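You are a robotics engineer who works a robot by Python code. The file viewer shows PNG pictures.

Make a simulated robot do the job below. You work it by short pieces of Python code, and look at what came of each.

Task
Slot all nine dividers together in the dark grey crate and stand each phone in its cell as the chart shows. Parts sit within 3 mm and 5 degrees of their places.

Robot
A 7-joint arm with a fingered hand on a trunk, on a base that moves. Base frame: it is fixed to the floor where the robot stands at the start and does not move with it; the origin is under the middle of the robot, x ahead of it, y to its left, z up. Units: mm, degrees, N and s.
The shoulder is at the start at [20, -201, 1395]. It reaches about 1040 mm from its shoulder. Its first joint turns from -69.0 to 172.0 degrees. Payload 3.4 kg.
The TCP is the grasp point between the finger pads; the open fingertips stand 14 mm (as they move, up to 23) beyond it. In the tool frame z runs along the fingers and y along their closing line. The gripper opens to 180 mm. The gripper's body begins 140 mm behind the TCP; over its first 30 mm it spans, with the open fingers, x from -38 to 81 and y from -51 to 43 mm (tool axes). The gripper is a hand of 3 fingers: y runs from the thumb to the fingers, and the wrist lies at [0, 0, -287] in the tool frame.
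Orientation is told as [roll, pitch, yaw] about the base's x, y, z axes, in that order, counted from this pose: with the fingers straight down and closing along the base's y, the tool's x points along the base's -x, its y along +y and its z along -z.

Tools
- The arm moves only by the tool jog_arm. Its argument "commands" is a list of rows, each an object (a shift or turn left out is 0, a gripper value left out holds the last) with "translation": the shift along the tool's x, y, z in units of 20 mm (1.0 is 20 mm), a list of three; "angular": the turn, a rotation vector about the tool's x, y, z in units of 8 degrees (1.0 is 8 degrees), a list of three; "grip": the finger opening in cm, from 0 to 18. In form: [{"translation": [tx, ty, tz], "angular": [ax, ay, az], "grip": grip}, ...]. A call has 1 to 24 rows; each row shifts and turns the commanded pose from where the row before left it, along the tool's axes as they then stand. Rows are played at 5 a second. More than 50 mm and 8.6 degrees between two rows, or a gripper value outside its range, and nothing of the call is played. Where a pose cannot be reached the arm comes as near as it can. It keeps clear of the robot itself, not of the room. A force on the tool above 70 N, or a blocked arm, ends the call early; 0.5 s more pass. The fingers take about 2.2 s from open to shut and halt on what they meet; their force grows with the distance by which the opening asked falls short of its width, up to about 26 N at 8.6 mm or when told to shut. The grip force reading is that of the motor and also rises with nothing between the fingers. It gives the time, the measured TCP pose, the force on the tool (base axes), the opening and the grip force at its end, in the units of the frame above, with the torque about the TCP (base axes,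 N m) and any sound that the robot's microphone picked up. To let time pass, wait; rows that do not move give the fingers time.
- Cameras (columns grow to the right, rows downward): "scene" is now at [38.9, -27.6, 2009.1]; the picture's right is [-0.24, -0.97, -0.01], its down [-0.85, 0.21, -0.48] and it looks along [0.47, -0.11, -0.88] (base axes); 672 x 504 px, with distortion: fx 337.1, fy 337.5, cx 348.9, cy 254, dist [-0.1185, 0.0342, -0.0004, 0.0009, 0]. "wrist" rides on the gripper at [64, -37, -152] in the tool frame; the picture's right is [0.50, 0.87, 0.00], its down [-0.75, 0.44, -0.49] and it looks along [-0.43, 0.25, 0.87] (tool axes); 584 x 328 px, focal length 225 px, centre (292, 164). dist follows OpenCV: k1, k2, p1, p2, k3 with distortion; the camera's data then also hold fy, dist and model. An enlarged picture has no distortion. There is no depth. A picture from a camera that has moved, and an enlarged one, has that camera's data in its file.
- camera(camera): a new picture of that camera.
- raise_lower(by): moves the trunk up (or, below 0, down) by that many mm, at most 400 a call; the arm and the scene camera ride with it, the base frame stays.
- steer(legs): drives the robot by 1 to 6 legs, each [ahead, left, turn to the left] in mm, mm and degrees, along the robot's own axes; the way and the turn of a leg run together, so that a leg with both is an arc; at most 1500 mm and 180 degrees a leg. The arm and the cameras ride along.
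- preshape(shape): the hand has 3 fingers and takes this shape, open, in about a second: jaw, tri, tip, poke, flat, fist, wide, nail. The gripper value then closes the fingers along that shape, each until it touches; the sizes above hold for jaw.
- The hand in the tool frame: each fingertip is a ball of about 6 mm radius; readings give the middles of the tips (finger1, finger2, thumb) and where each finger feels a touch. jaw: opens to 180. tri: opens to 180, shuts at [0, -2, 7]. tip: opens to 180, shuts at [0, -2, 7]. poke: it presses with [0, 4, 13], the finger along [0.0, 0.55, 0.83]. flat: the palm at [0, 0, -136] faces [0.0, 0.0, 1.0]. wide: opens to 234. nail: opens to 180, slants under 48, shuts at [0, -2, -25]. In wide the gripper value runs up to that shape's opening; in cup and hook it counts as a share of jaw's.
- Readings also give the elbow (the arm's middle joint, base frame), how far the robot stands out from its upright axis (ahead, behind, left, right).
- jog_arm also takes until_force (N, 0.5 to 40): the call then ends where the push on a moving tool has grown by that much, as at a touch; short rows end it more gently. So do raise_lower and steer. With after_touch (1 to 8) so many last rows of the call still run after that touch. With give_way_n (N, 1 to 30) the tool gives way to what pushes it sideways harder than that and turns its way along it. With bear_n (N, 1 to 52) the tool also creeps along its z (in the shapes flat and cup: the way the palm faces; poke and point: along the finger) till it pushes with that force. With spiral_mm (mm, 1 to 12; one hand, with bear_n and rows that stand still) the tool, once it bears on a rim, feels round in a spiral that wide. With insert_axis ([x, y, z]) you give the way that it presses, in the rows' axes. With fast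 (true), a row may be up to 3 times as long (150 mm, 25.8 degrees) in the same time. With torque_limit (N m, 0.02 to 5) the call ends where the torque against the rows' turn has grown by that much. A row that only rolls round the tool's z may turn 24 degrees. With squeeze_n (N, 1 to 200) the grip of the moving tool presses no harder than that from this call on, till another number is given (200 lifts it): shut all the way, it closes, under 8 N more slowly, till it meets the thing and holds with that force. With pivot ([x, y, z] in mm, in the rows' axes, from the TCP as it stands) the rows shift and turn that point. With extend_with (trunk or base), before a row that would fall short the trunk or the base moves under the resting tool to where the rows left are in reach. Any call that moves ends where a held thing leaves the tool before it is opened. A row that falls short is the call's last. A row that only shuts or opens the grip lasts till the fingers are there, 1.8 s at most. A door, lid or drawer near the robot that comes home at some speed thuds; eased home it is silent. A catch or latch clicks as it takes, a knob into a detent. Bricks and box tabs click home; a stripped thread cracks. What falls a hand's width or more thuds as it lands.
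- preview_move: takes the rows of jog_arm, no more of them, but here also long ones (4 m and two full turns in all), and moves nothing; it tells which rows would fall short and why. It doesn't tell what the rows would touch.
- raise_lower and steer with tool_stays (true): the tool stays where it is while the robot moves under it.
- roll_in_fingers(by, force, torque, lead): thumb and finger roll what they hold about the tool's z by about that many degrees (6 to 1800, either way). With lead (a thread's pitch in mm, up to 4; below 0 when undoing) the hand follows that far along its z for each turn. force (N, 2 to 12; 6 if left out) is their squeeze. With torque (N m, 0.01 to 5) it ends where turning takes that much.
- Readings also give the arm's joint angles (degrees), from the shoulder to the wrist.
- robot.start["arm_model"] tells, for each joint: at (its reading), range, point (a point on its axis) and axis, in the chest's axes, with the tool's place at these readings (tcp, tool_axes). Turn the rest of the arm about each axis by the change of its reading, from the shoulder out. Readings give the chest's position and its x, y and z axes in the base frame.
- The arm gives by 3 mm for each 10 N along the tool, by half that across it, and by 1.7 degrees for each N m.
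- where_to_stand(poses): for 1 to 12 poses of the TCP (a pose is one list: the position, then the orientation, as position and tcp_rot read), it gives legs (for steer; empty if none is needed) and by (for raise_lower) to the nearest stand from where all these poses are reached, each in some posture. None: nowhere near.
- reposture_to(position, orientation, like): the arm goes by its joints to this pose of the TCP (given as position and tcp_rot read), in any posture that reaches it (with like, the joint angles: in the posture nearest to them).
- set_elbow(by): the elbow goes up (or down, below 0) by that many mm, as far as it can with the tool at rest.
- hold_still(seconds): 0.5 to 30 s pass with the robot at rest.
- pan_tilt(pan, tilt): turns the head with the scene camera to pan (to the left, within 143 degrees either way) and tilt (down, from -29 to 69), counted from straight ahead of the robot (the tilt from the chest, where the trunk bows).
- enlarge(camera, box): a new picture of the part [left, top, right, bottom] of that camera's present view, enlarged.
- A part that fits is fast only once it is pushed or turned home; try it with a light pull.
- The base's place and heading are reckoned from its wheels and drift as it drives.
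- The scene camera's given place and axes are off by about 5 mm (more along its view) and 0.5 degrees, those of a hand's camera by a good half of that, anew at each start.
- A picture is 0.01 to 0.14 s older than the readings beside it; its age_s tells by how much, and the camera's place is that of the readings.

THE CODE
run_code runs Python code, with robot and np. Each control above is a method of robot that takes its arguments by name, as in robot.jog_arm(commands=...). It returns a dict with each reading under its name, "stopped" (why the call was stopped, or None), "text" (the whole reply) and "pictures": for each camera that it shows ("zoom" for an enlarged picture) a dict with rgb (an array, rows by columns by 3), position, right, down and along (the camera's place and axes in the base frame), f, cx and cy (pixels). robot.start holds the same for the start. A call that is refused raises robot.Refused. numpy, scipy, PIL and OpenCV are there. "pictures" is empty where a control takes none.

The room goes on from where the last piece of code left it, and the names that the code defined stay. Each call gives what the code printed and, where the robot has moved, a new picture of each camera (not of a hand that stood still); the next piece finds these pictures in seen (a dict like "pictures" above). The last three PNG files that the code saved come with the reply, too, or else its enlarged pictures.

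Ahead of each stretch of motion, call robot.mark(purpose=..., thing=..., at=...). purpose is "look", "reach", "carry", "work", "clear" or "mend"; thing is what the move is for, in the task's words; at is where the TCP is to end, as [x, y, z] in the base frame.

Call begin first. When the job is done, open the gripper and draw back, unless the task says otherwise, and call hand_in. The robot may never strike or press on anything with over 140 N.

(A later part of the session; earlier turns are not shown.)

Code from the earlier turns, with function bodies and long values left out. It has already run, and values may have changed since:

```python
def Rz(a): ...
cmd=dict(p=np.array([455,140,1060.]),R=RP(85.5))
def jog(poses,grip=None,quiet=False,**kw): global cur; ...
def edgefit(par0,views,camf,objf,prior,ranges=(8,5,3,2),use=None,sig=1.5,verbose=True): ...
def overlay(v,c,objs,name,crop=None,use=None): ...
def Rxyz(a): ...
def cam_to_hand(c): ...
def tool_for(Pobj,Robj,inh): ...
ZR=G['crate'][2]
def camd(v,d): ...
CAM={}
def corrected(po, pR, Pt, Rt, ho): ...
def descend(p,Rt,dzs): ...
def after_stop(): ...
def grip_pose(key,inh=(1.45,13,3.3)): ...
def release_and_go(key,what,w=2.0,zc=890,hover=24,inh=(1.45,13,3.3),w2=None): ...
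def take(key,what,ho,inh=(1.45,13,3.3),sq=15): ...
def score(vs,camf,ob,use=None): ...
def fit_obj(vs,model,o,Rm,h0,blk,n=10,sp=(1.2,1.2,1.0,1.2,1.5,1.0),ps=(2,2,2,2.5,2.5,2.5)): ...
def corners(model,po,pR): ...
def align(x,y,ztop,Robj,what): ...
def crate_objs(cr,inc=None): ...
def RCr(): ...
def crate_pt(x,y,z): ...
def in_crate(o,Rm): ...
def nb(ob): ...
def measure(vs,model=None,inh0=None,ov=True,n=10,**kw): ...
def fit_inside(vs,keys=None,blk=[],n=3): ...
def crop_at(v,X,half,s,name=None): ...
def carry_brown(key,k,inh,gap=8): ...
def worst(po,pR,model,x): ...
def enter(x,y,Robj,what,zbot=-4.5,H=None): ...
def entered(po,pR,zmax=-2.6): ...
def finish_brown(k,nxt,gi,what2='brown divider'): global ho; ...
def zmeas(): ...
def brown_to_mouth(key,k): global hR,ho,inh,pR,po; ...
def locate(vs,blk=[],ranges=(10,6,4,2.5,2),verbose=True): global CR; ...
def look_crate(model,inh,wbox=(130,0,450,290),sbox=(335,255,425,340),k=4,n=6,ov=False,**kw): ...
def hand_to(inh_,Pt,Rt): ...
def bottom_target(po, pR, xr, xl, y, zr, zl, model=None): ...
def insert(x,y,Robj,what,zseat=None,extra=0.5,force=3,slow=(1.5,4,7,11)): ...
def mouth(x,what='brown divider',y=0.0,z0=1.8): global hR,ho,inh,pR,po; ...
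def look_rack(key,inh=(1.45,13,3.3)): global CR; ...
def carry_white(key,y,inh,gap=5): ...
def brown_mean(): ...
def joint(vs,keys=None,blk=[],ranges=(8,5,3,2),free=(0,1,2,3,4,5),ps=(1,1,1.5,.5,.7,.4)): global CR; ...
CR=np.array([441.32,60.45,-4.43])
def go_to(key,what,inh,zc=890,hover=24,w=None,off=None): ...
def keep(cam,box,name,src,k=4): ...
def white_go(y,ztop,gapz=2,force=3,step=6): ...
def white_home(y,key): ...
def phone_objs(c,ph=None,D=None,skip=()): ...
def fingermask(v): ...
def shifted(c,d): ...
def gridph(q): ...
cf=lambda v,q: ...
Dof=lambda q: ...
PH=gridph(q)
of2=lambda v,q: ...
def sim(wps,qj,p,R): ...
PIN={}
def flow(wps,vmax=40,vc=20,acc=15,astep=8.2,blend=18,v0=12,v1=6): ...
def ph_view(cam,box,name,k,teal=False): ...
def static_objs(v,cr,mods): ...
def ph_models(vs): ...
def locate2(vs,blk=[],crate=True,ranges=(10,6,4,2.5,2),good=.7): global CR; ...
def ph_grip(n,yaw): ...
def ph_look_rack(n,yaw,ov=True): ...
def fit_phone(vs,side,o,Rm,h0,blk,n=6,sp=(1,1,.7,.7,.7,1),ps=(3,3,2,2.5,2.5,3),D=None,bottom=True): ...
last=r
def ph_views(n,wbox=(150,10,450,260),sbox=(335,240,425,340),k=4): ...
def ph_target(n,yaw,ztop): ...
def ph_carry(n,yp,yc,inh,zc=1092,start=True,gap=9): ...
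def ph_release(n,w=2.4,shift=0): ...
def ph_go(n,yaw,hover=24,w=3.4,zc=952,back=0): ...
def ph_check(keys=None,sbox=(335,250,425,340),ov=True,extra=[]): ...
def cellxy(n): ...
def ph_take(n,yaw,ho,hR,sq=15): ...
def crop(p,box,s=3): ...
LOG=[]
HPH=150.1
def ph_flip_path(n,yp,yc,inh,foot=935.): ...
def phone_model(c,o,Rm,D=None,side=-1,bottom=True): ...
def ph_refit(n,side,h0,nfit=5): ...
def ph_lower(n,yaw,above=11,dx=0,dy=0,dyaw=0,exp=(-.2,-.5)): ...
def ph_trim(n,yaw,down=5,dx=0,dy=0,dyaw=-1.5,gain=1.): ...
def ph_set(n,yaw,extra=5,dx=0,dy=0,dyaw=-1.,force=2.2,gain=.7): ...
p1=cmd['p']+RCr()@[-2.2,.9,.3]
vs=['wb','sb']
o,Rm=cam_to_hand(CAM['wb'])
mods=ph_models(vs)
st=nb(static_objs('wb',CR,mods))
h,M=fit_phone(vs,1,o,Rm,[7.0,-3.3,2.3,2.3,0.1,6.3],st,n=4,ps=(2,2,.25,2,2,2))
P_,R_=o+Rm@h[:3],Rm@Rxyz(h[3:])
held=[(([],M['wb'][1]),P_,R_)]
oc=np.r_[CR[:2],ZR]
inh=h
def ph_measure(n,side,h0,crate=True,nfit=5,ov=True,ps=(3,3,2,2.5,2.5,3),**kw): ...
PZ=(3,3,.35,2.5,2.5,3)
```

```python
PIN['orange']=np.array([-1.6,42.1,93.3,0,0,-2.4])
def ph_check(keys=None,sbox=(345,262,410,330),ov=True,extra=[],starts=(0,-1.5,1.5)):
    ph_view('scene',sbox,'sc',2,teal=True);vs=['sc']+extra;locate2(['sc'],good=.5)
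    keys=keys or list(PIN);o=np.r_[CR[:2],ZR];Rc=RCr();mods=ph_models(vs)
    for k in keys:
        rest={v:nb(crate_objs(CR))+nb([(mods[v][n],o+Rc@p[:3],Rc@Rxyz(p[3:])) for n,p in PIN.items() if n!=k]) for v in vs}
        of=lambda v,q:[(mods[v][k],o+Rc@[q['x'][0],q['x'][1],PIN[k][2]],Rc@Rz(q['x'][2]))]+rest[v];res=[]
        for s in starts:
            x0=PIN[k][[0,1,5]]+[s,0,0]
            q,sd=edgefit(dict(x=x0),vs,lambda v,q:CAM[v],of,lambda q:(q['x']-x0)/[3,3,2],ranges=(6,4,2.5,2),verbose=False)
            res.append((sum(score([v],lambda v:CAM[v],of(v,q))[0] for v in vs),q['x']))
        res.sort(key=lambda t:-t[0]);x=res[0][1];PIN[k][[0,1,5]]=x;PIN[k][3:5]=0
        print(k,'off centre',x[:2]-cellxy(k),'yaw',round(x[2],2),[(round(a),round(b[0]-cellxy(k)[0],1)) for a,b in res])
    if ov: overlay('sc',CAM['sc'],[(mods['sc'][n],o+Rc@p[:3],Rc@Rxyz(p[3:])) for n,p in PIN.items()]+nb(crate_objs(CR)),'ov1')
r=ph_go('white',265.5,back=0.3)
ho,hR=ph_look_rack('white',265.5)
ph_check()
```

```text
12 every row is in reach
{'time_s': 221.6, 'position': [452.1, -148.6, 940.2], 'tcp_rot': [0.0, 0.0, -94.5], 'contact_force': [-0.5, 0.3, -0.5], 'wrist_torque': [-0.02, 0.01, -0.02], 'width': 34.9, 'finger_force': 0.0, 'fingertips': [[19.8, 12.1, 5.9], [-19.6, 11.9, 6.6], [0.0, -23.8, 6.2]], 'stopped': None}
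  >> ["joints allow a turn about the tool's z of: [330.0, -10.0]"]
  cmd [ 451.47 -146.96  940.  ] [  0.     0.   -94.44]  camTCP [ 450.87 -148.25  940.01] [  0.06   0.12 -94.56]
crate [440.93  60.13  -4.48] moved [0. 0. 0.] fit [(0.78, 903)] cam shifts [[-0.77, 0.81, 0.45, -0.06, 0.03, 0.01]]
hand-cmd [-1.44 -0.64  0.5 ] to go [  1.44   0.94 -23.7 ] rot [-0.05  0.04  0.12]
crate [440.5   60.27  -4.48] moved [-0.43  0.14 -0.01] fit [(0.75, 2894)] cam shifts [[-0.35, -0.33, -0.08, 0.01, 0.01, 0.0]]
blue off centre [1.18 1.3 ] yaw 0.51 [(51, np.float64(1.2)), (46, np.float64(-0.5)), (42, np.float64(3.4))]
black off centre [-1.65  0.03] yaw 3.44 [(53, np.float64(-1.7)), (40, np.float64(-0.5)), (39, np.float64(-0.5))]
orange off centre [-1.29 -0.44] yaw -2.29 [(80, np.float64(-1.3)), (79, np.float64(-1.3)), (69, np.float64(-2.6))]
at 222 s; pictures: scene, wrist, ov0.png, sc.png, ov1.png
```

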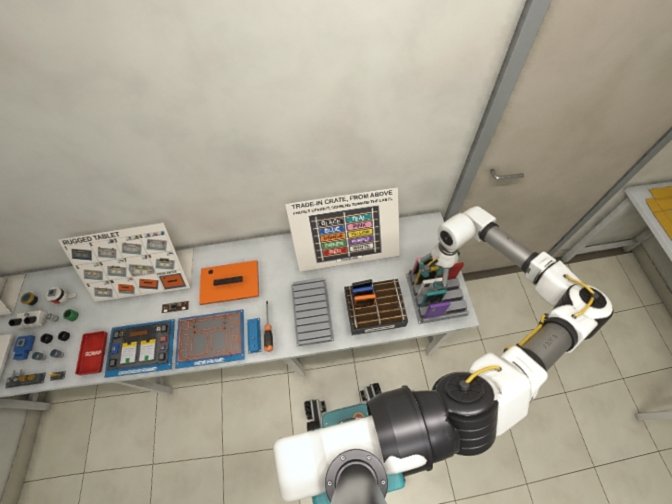

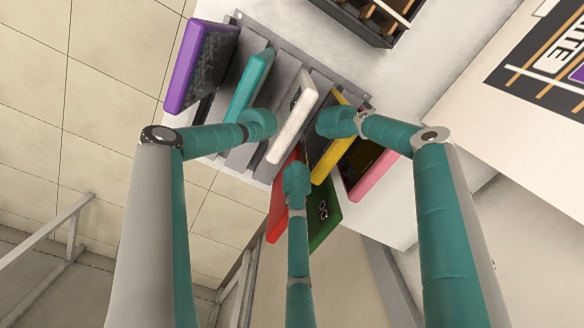

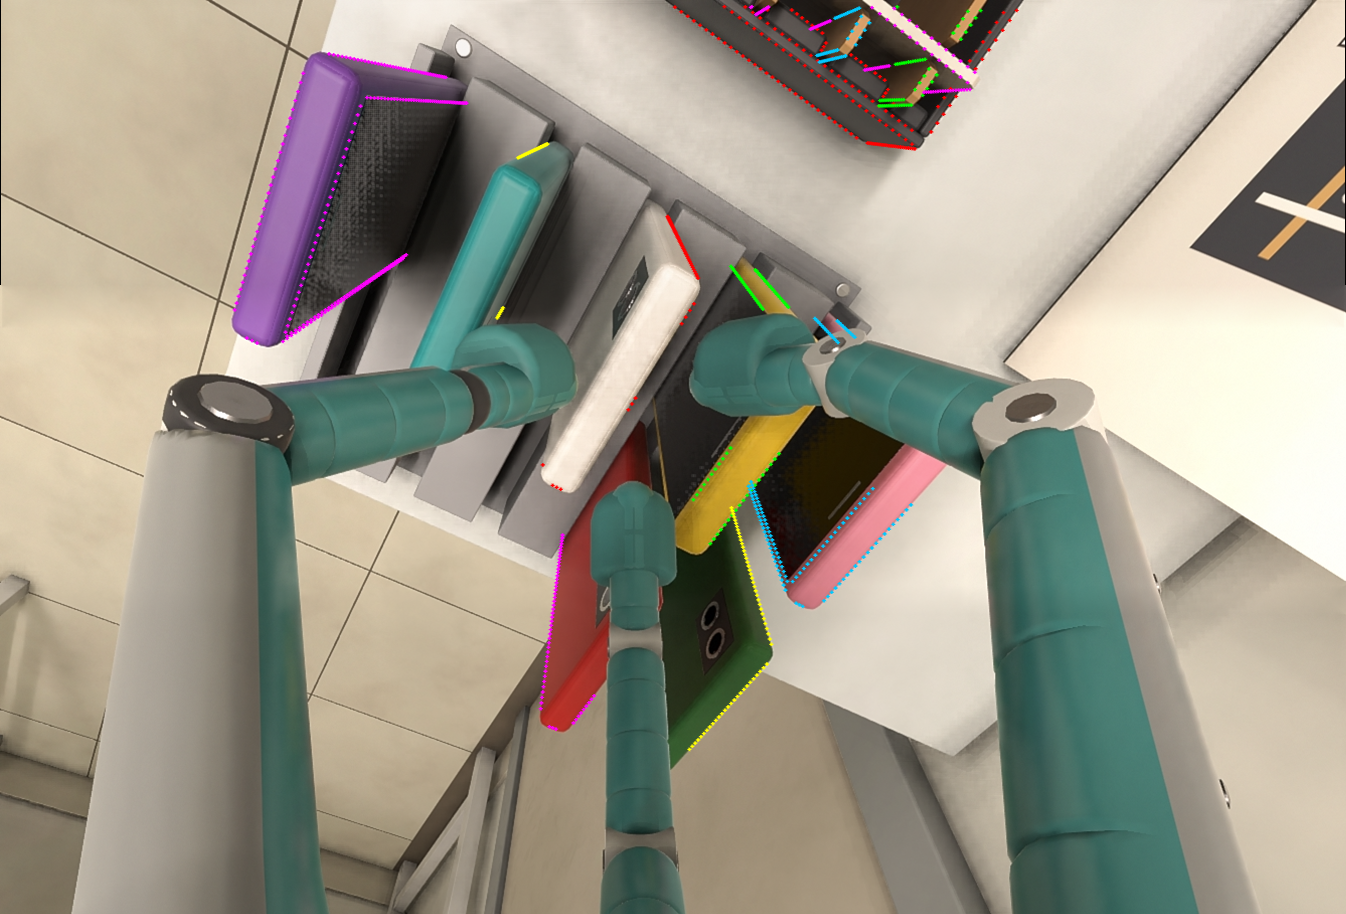

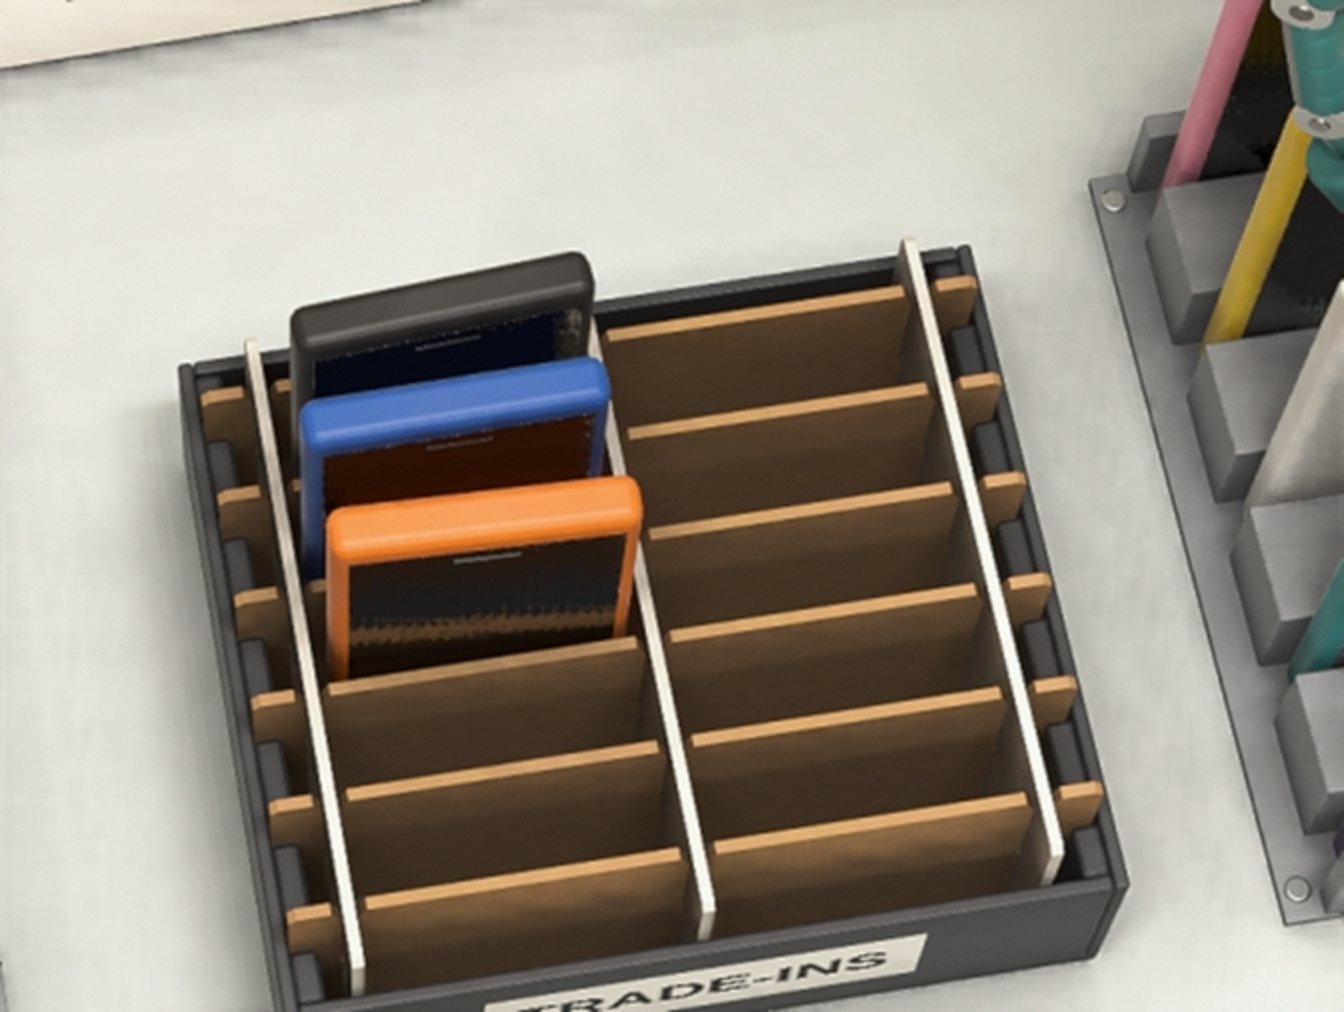

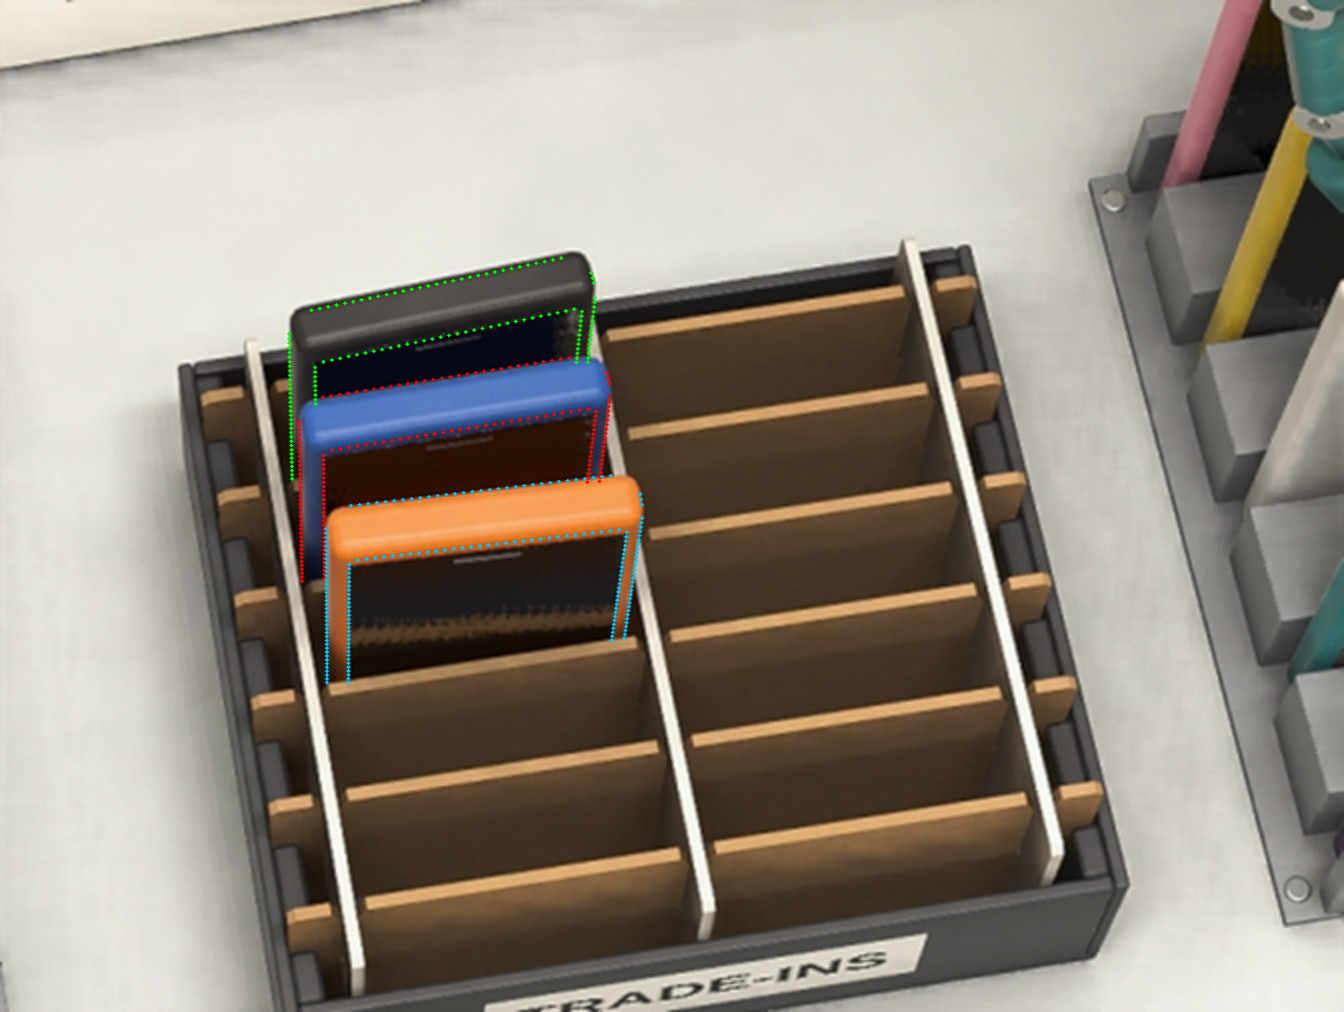

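```python
PIN['blue'][0]=27.1;PIN['black'][0]=52.9
GPH=np.array([6.3,1.3,0.9])
ok=ph_take('white',265.5,ho,hR);print(ok)
pb=PH.pop('white')
inh0,po,pR,ho,hR=ph_measure('white',-1,[5.8,0,1.6,0,0,1],crate=False,sbox=(400,240,490,320),nfit=3,ov=True)
```

```text
{'time_s': 223.1, 'position': [451.1, -146.7, 914.9], 'tcp_rot': [0.0, 0.0, -94.5], 'contact_force': [0.5, 0.2, -0.1], 'wrist_torque': [0.02, 0.02, 0.01], 'width': 34.9, 'finger_force': 0.0, 'fingertips': [[19.8, 12.1, 5.9], [-19.6, 11.9, 6.6], [0.0, -23.8, 6.2]], 'stopped': None}
  >> ["joints allow a turn about the tool's z of: [330.0, -10.0]"]
  cmd [ 453.01 -144.73  916.  ] [  0.     0.   -94.44]  camTCP [ 451.25 -145.52  915.43] [  0.03  -0.01 -94.66]
{'time_s': 225.8, 'position': [451.4, -146.8, 914.6], 'tcp_rot': [0.0, 0.0, -94.7], 'contact_force': [-0.4, -0.4, -1.0], 'wrist_torque': [-0.02, 0.04, -0.02], 'width': 15.0, 'finger_force': 15.4, 'fingertips': [[5.9, 4.2, 5.1], [-1.3, 4.0, 5.5], [0.1, -15.7, 6.5]], 'stopped': None}
  >> ['mean force: [0.06, -0.13, 0.05]', 'touch: [-, [-0.7, 2.2, 6.1], [0.2, -12.8, 5.1]]', "joints allow a turn about the tool's z of: [330.0, -10.0]"]
  cmd [ 453.01 -144.73  916.  ] [  0.     0.   -94.44]  camTCP [ 451.61 -145.64  915.25] [  0.06  -0.   -94.69]
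True
crate [440.5   60.27  -4.48] moved [0. 0. 0.] fit [(0.68, 860), (0.6, 1256)] cam shifts [[-0.78, 0.55, 0.11, 0.02, 0.07, 0.16], [-0.3, 0.18, 0.6, -0.0, 0.02, -0.0]]
     65 [(0.86, 70), (0.61, 82)] [5.97 0.61 3.25 0.53 0.77 0.81]
     62 [(0.85, 70), (0.59, 83)] [6.26 0.62 2.87 1.16 1.68 0.21]
     61 [(0.84, 70), (0.58, 83)] [6.28 0.62 2.88 1.15 1.67 0.19]
     sd [0.21 0.22 0.49 0.29 0.39 0.26]
hand-cmd [-2.19 -0.2  -0.7 ] top in crate [  20.36 -204.37   92.22] [   0.52    0.76 -179.24] bottom [  22.37 -205.71  -57.86] cell [-53.7 -42. ]
at 226 s; pictures: scene, wrist, sb.png, ov0.png, ov1.png
```

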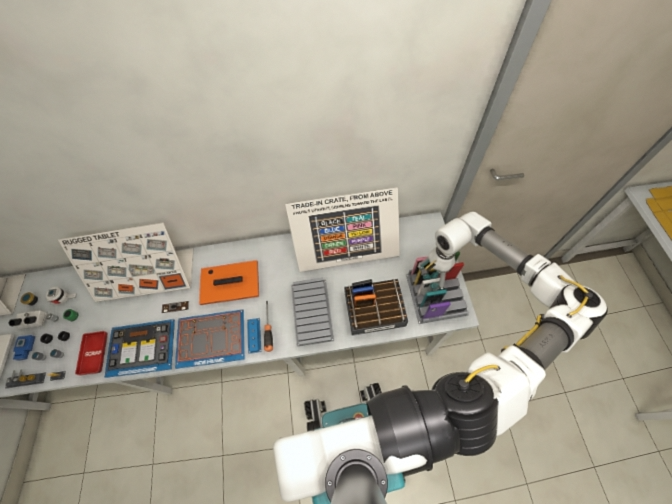

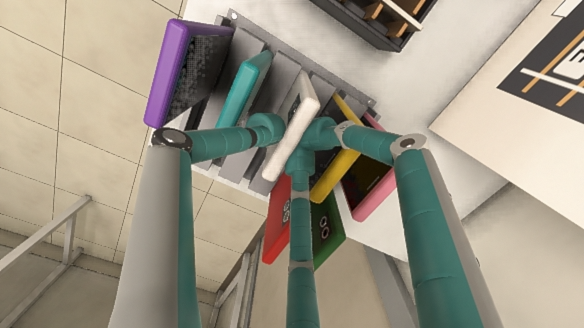

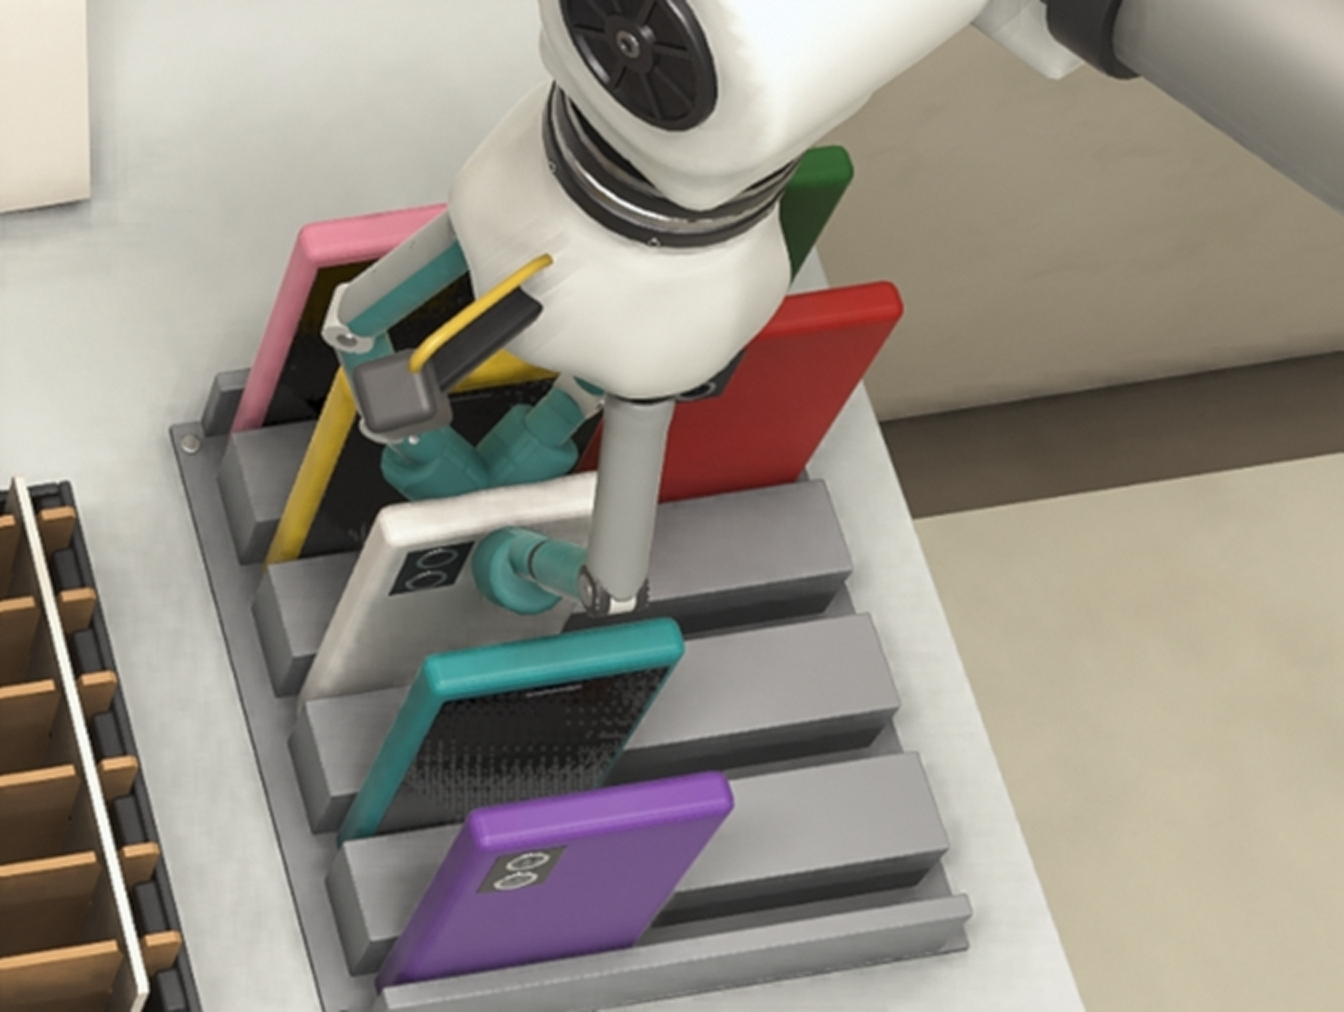

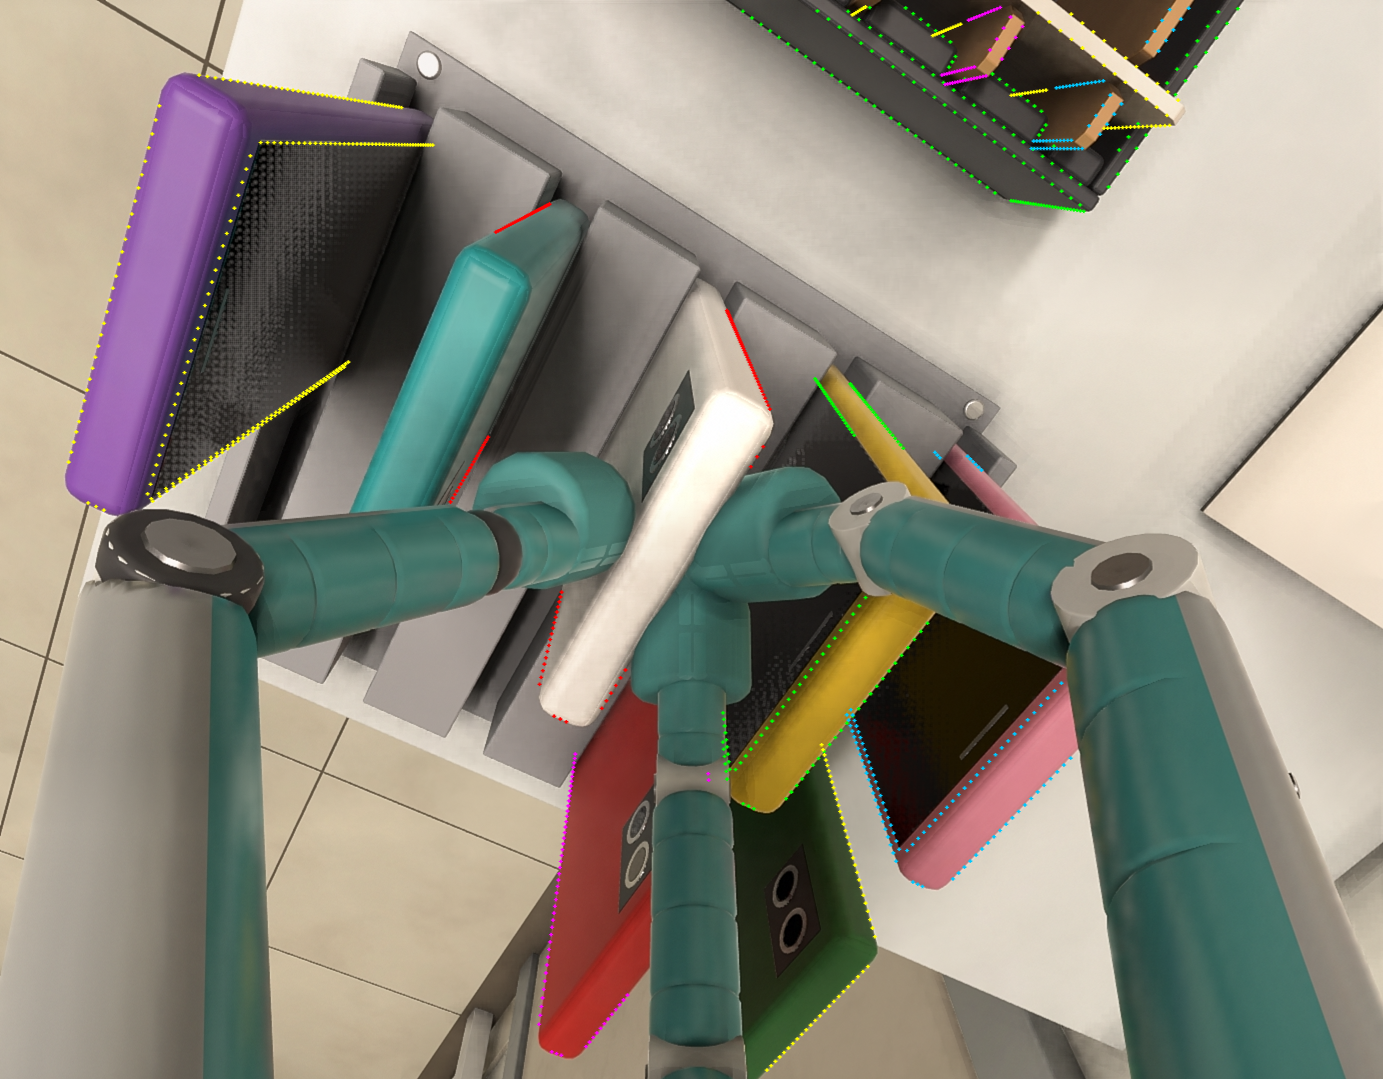

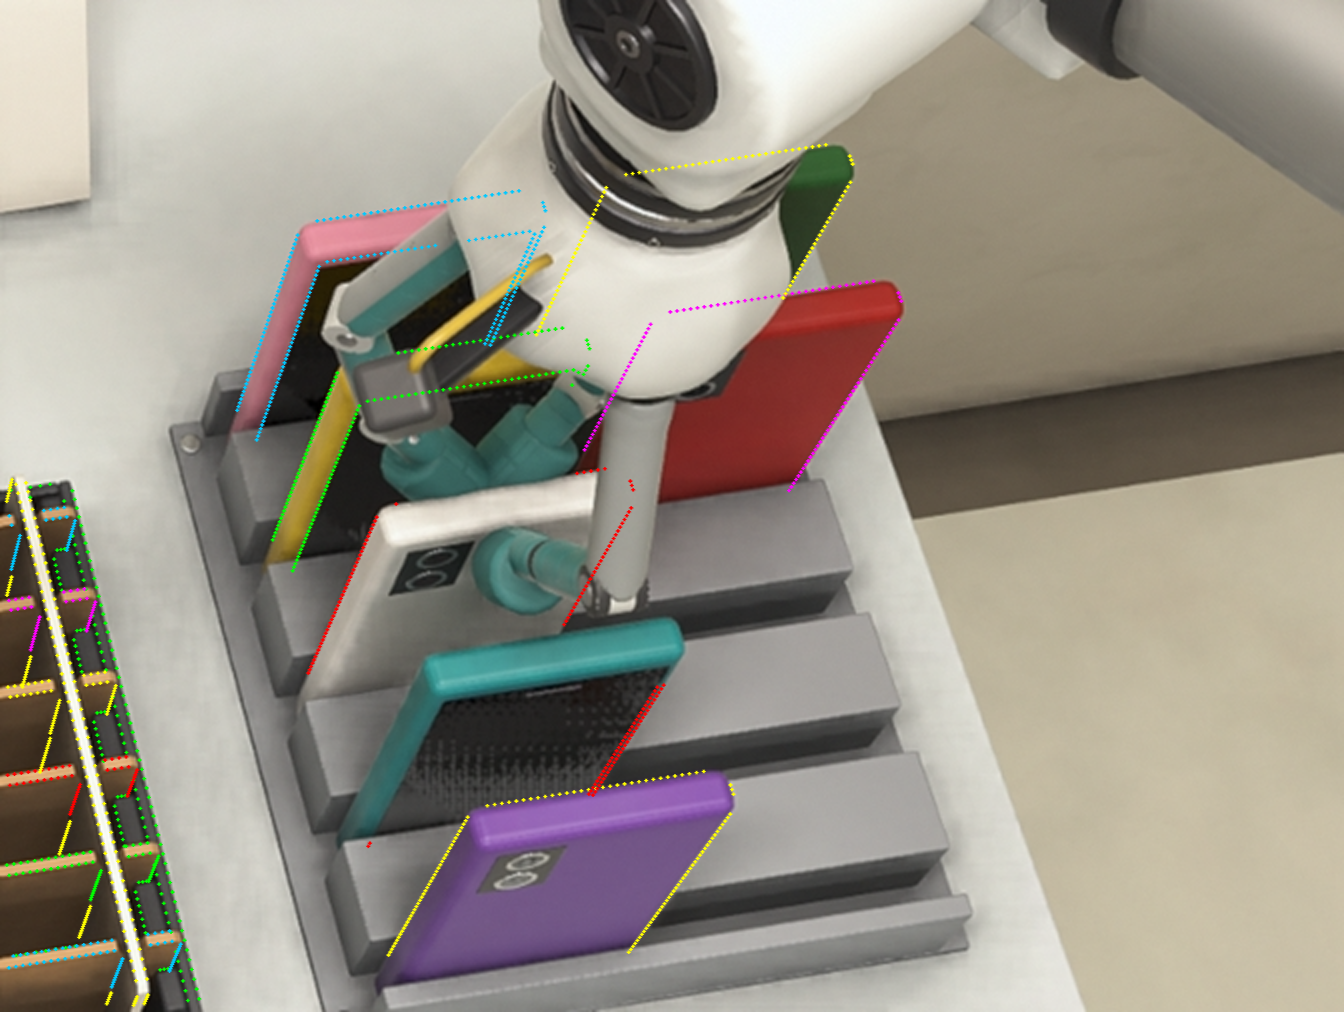

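```python
inh=np.array([6.5,.4,2.6,.2,.6,2.])
ps=ph_flip_path('white',265.5,85.5,inh)
r=jog(ps);print(last['joint angles'])
inh,po,pR,ho,hR=ph_measure('white',-1,inh,sbox=(335,240,435,345),ps=(3,3,.8,2.5,2.5,3))
```

```text
max turn 8.520104845582484 max step 37.203627318199324 left to turn 7.685158675932428
every row is in reach
{'time_s': 231.6, 'position': [376.3, 20.6, 1082.6], 'tcp_rot': [-0.5, 0.2, 91.2], 'contact_force': [0.3, 0.0, -1.3], 'wrist_torque': [-0.03, 0.01, 0.0], 'width': 15.1, 'finger_force': 14.8, 'fingertips': [[4.7, 3.6, 5.1], [-1.3, 4.0, 5.5], [0.1, -15.7, 6.5]], 'stopped': None}
  >> ['touch: [-, [-1.0, 1.3, 5.7], [-0.1, -12.4, 6.4]]', "joints allow a turn about the tool's z of: [120.0, -220.0]"]
  cmd [ 377.2    22.92 1082.43] [-0.61  0.18 91.2 ]  camTCP [ 377.59   20.99 1082.96] [-0.55  0.17 91.33]
[60.1, 64.8, -58.3, 122.8, -99.0, 100.1, 52.6]
crate [440.77  60.16  -4.46] moved [ 0.28 -0.11  0.02] fit [(0.79, 2390), (0.7, 3031)] cam shifts [[-0.81, 1.04, -1.11, 0.06, 0.02, 0.06], [-0.08, -0.46, -0.77, -0.0, 0.0, 0.02]]
     148 [(0.8, 102), (0.79, 200)] [ 5.19  1.98  2.16 -1.42 -0.25  0.85]
     148 [(0.8, 102), (0.78, 200)] [ 5.19  1.98  2.16 -1.43 -0.25  0.84]
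     148 [(0.8, 102), (0.78, 200)] [ 5.19  1.98  2.16 -1.43 -0.25  0.84]
     sd [0.15 0.14 0.35 0.08 0.07 0.1 ]
hand-cmd [-0.54 -0.77 -0.51] top in crate [-56.02 -40.39 257.81] [-1.55 -0.77  6.7 ] bottom [-53.55 -44.18 107.78] cell [-53.7 -42. ]
at 232 s; pictures: scene, wrist, sb.png, ov0.png, ov1.png
```

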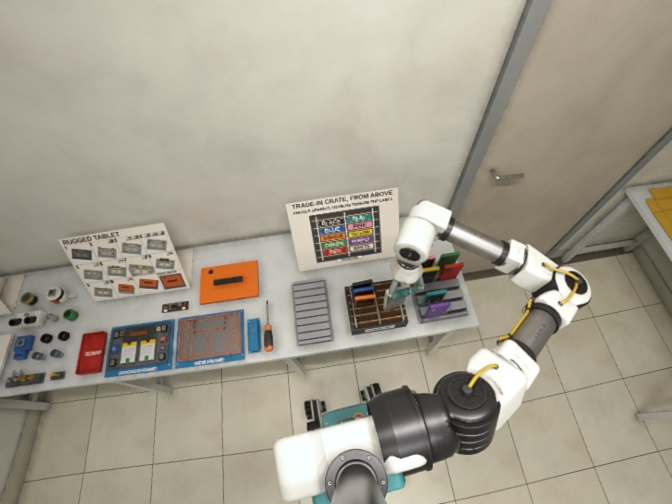

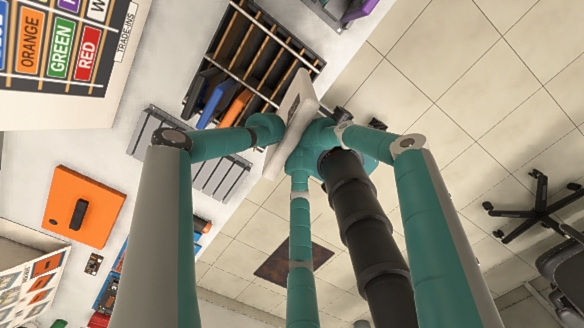

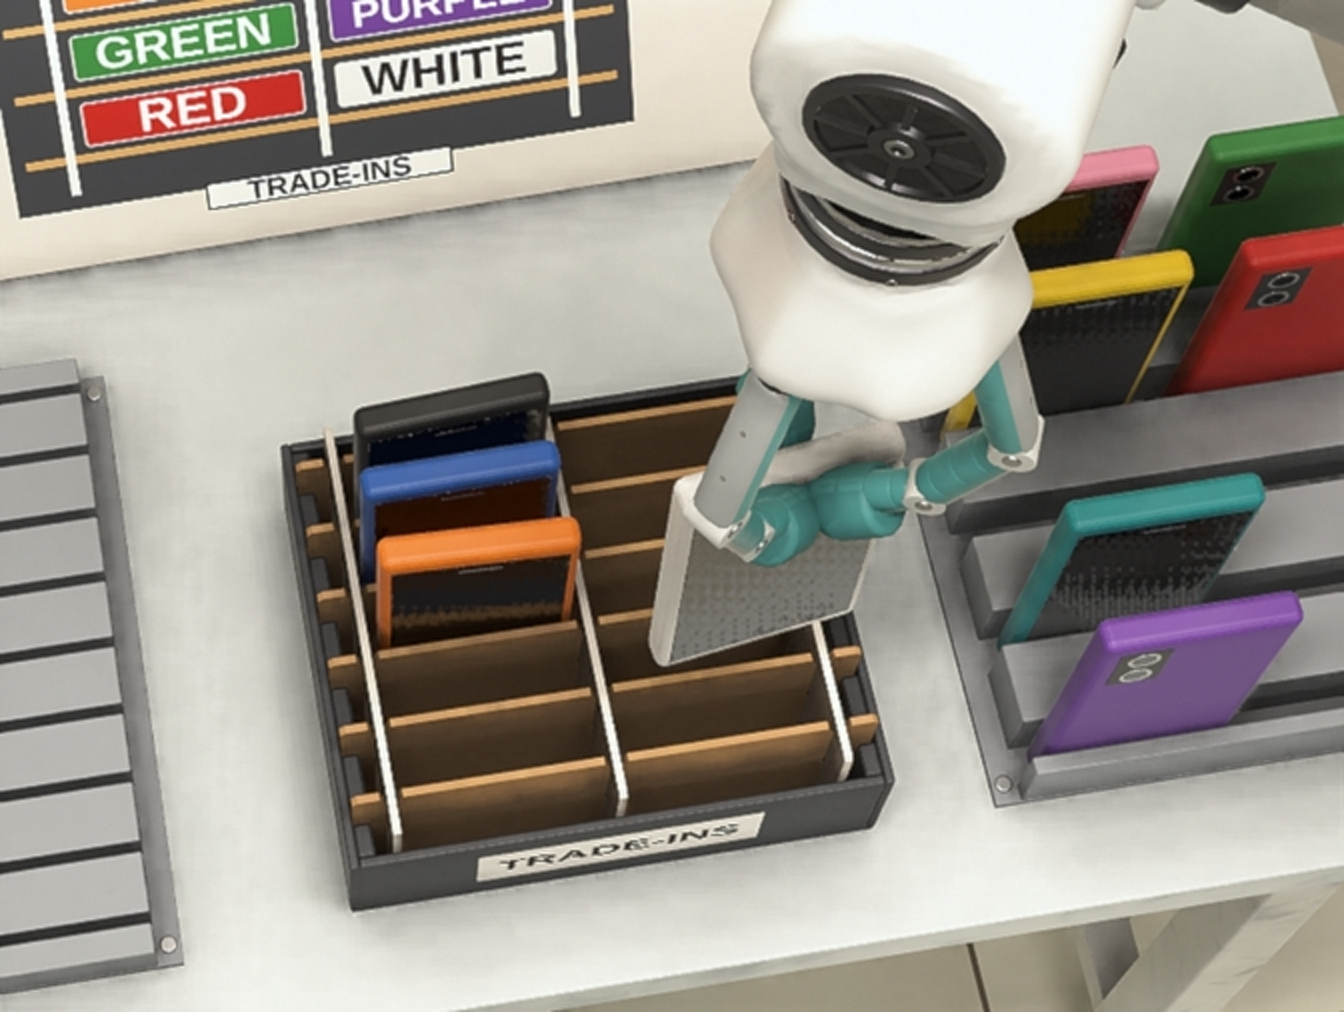

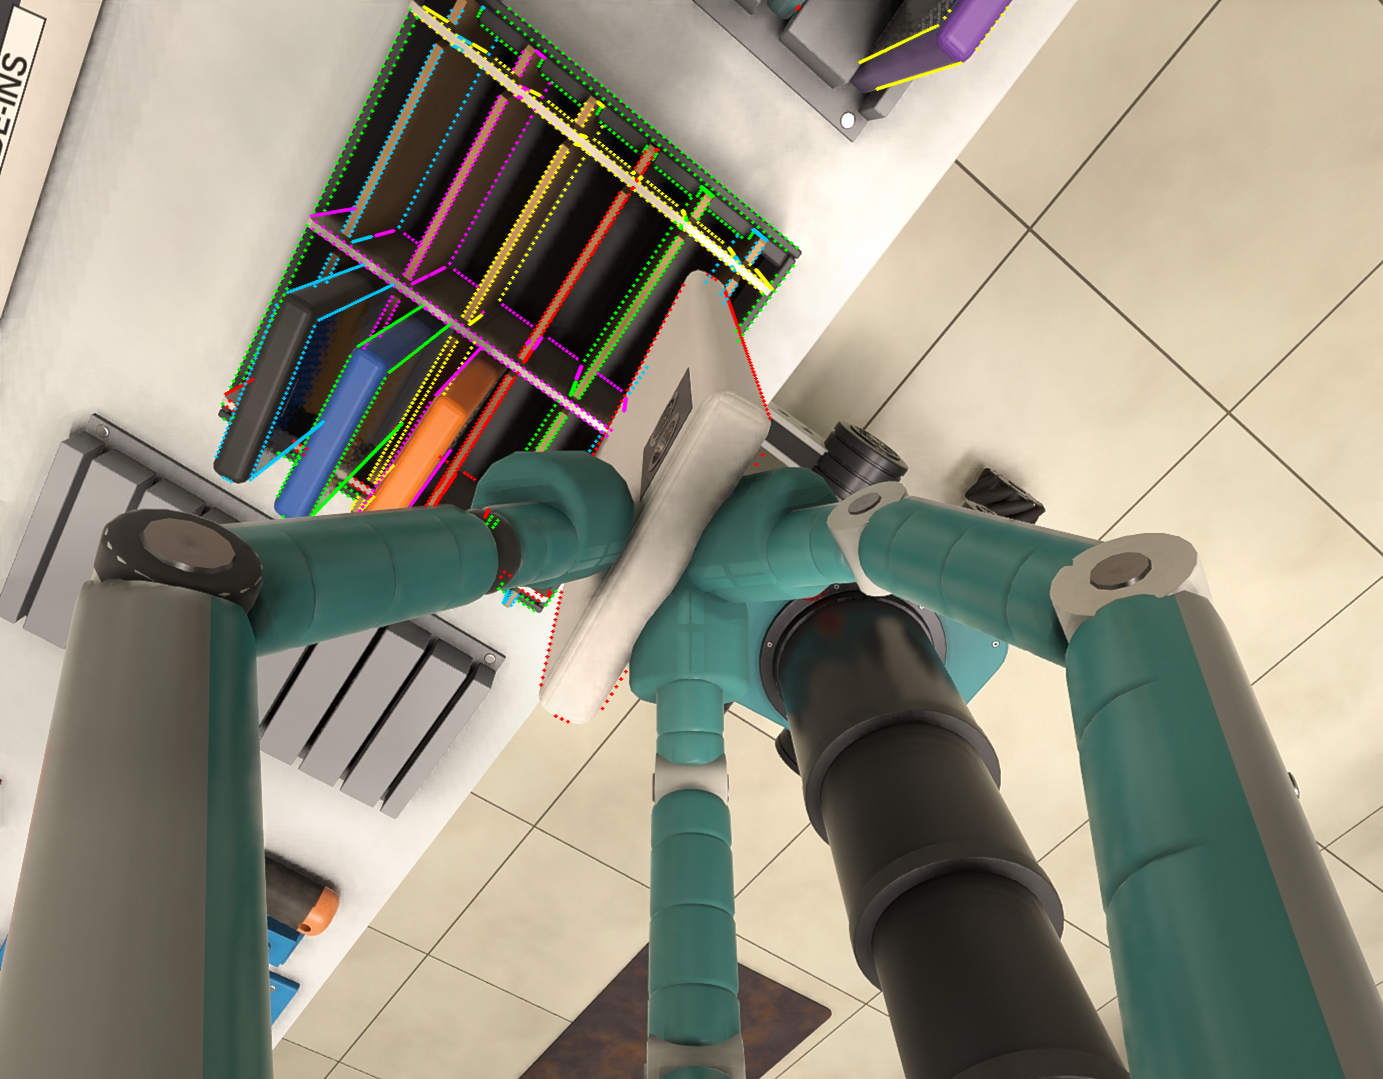

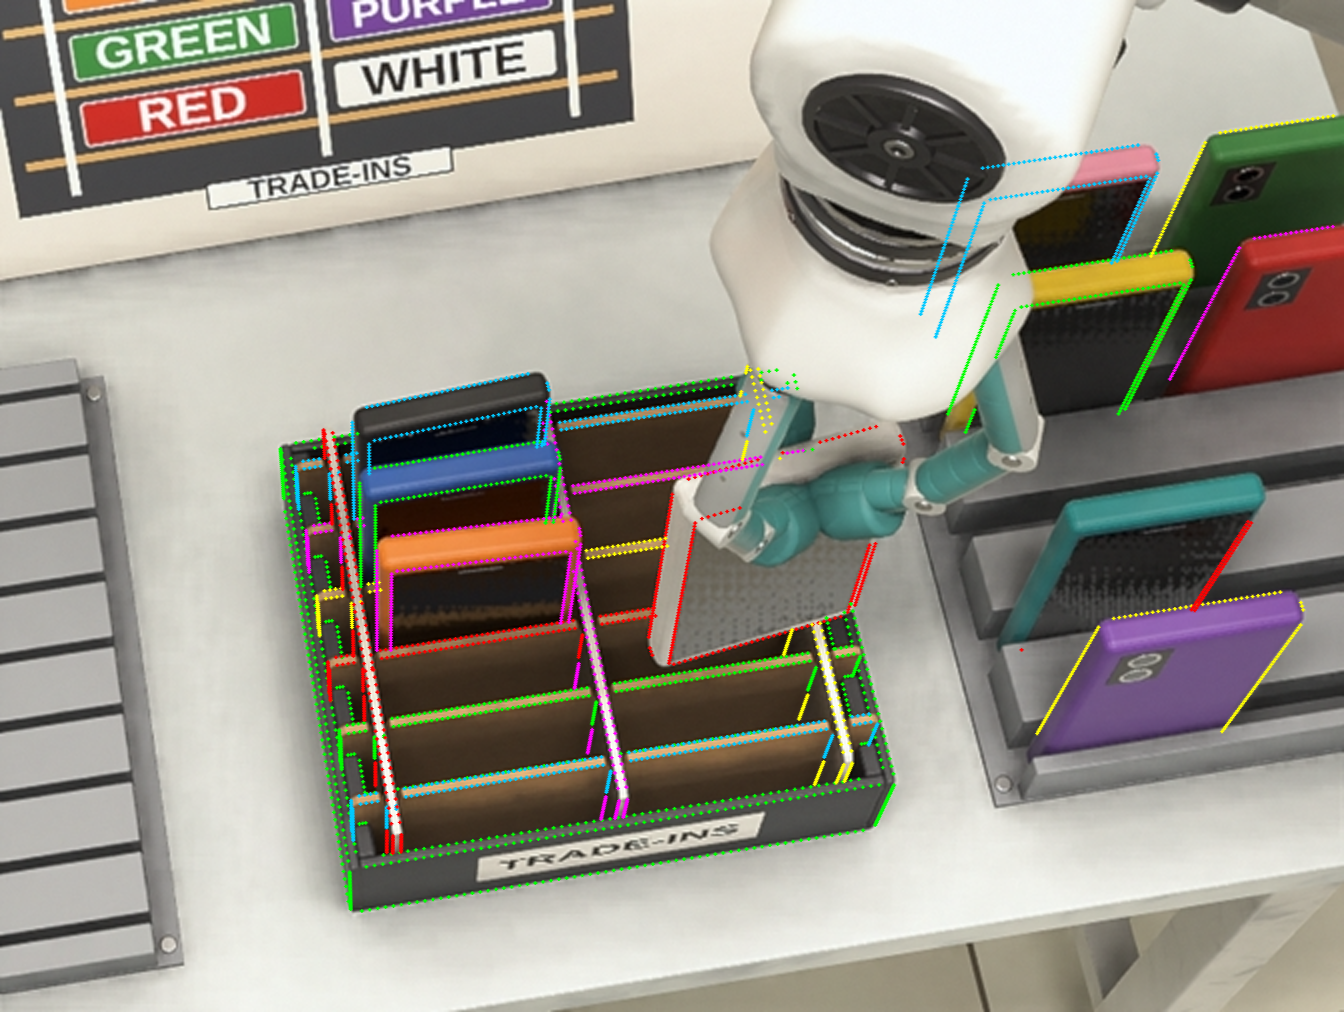

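```python
r=ph_lower('white',85.5,dy=.8,above=9,exp=(-1.,-1.));print(last['joint angles'])
inh,po,pR,ho,hR=ph_measure('white',-1,inh,sbox=(345,255,435,345),nfit=4,ps=PZ);LOG.append(('white',ho-cmd['p']))
```

```text
shift [ 2.33 -0.16  0.02] [ 0.19 -1.36 84.51] 155.4353855438618
{'time_s': 234.7, 'position': [380.7, 21.3, 926.9], 'tcp_rot': [0.3, -1.6, 84.6], 'contact_force': [0.2, 0.0, -1.9], 'wrist_torque': [-0.02, 0.05, 0.02], 'width': 15.1, 'finger_force': 15.2, 'fingertips': [[4.7, 3.6, 5.1], [-3.7, 3.6, 5.8], [0.0, -16.5, 6.1]], 'stopped': None}
  >> ['touch: [-, [-1.1, 1.3, 6.0], [0.1, -12.5, 5.6]]', "joints allow a turn about the tool's z of: [120.0, -230.0]"]
  cmd [379.53  22.76 927.02] [ 0.19 -1.36 84.51]  camTCP [379.62  20.44 926.63] [ 0.23 -1.46 84.7 ]
[47.1, 63.5, -66.4, 114.9, -112.2, 82.6, 54.3]
crate [440.66  60.38  -4.48] moved [-0.12  0.21 -0.02] fit [(0.72, 1801), (0.58, 3173)] cam shifts [[0.49, 1.67, 0.93, 0.04, 0.03, -0.07], [-0.01, -0.26, -0.7, 0.0, 0.01, 0.01]]
     87 [(0.92, 66), (0.68, 124)] [ 6.18  1.33  2.36 -1.95 -0.02  0.54]
     87 [(0.92, 66), (0.68, 124)] [ 6.18  1.33  2.36 -1.95 -0.01  0.54]
     87 [(0.91, 66), (0.68, 124)] [ 6.18  1.33  2.33 -1.95 -0.02  0.54]
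     sd [0.13 0.13 0.31 0.16 0.22 0.1 ]
hand-cmd [ 0.58 -0.52  0.6 ] top in crate [-51.18 -41.57 103.66] [-0.46  0.24 -0.36] bottom [-51.8  -42.76 -46.43] cell [-53.7 -42. ]
at 235 s; pictures: scene, wrist, sb.png, ov0.png, ov1.png
```

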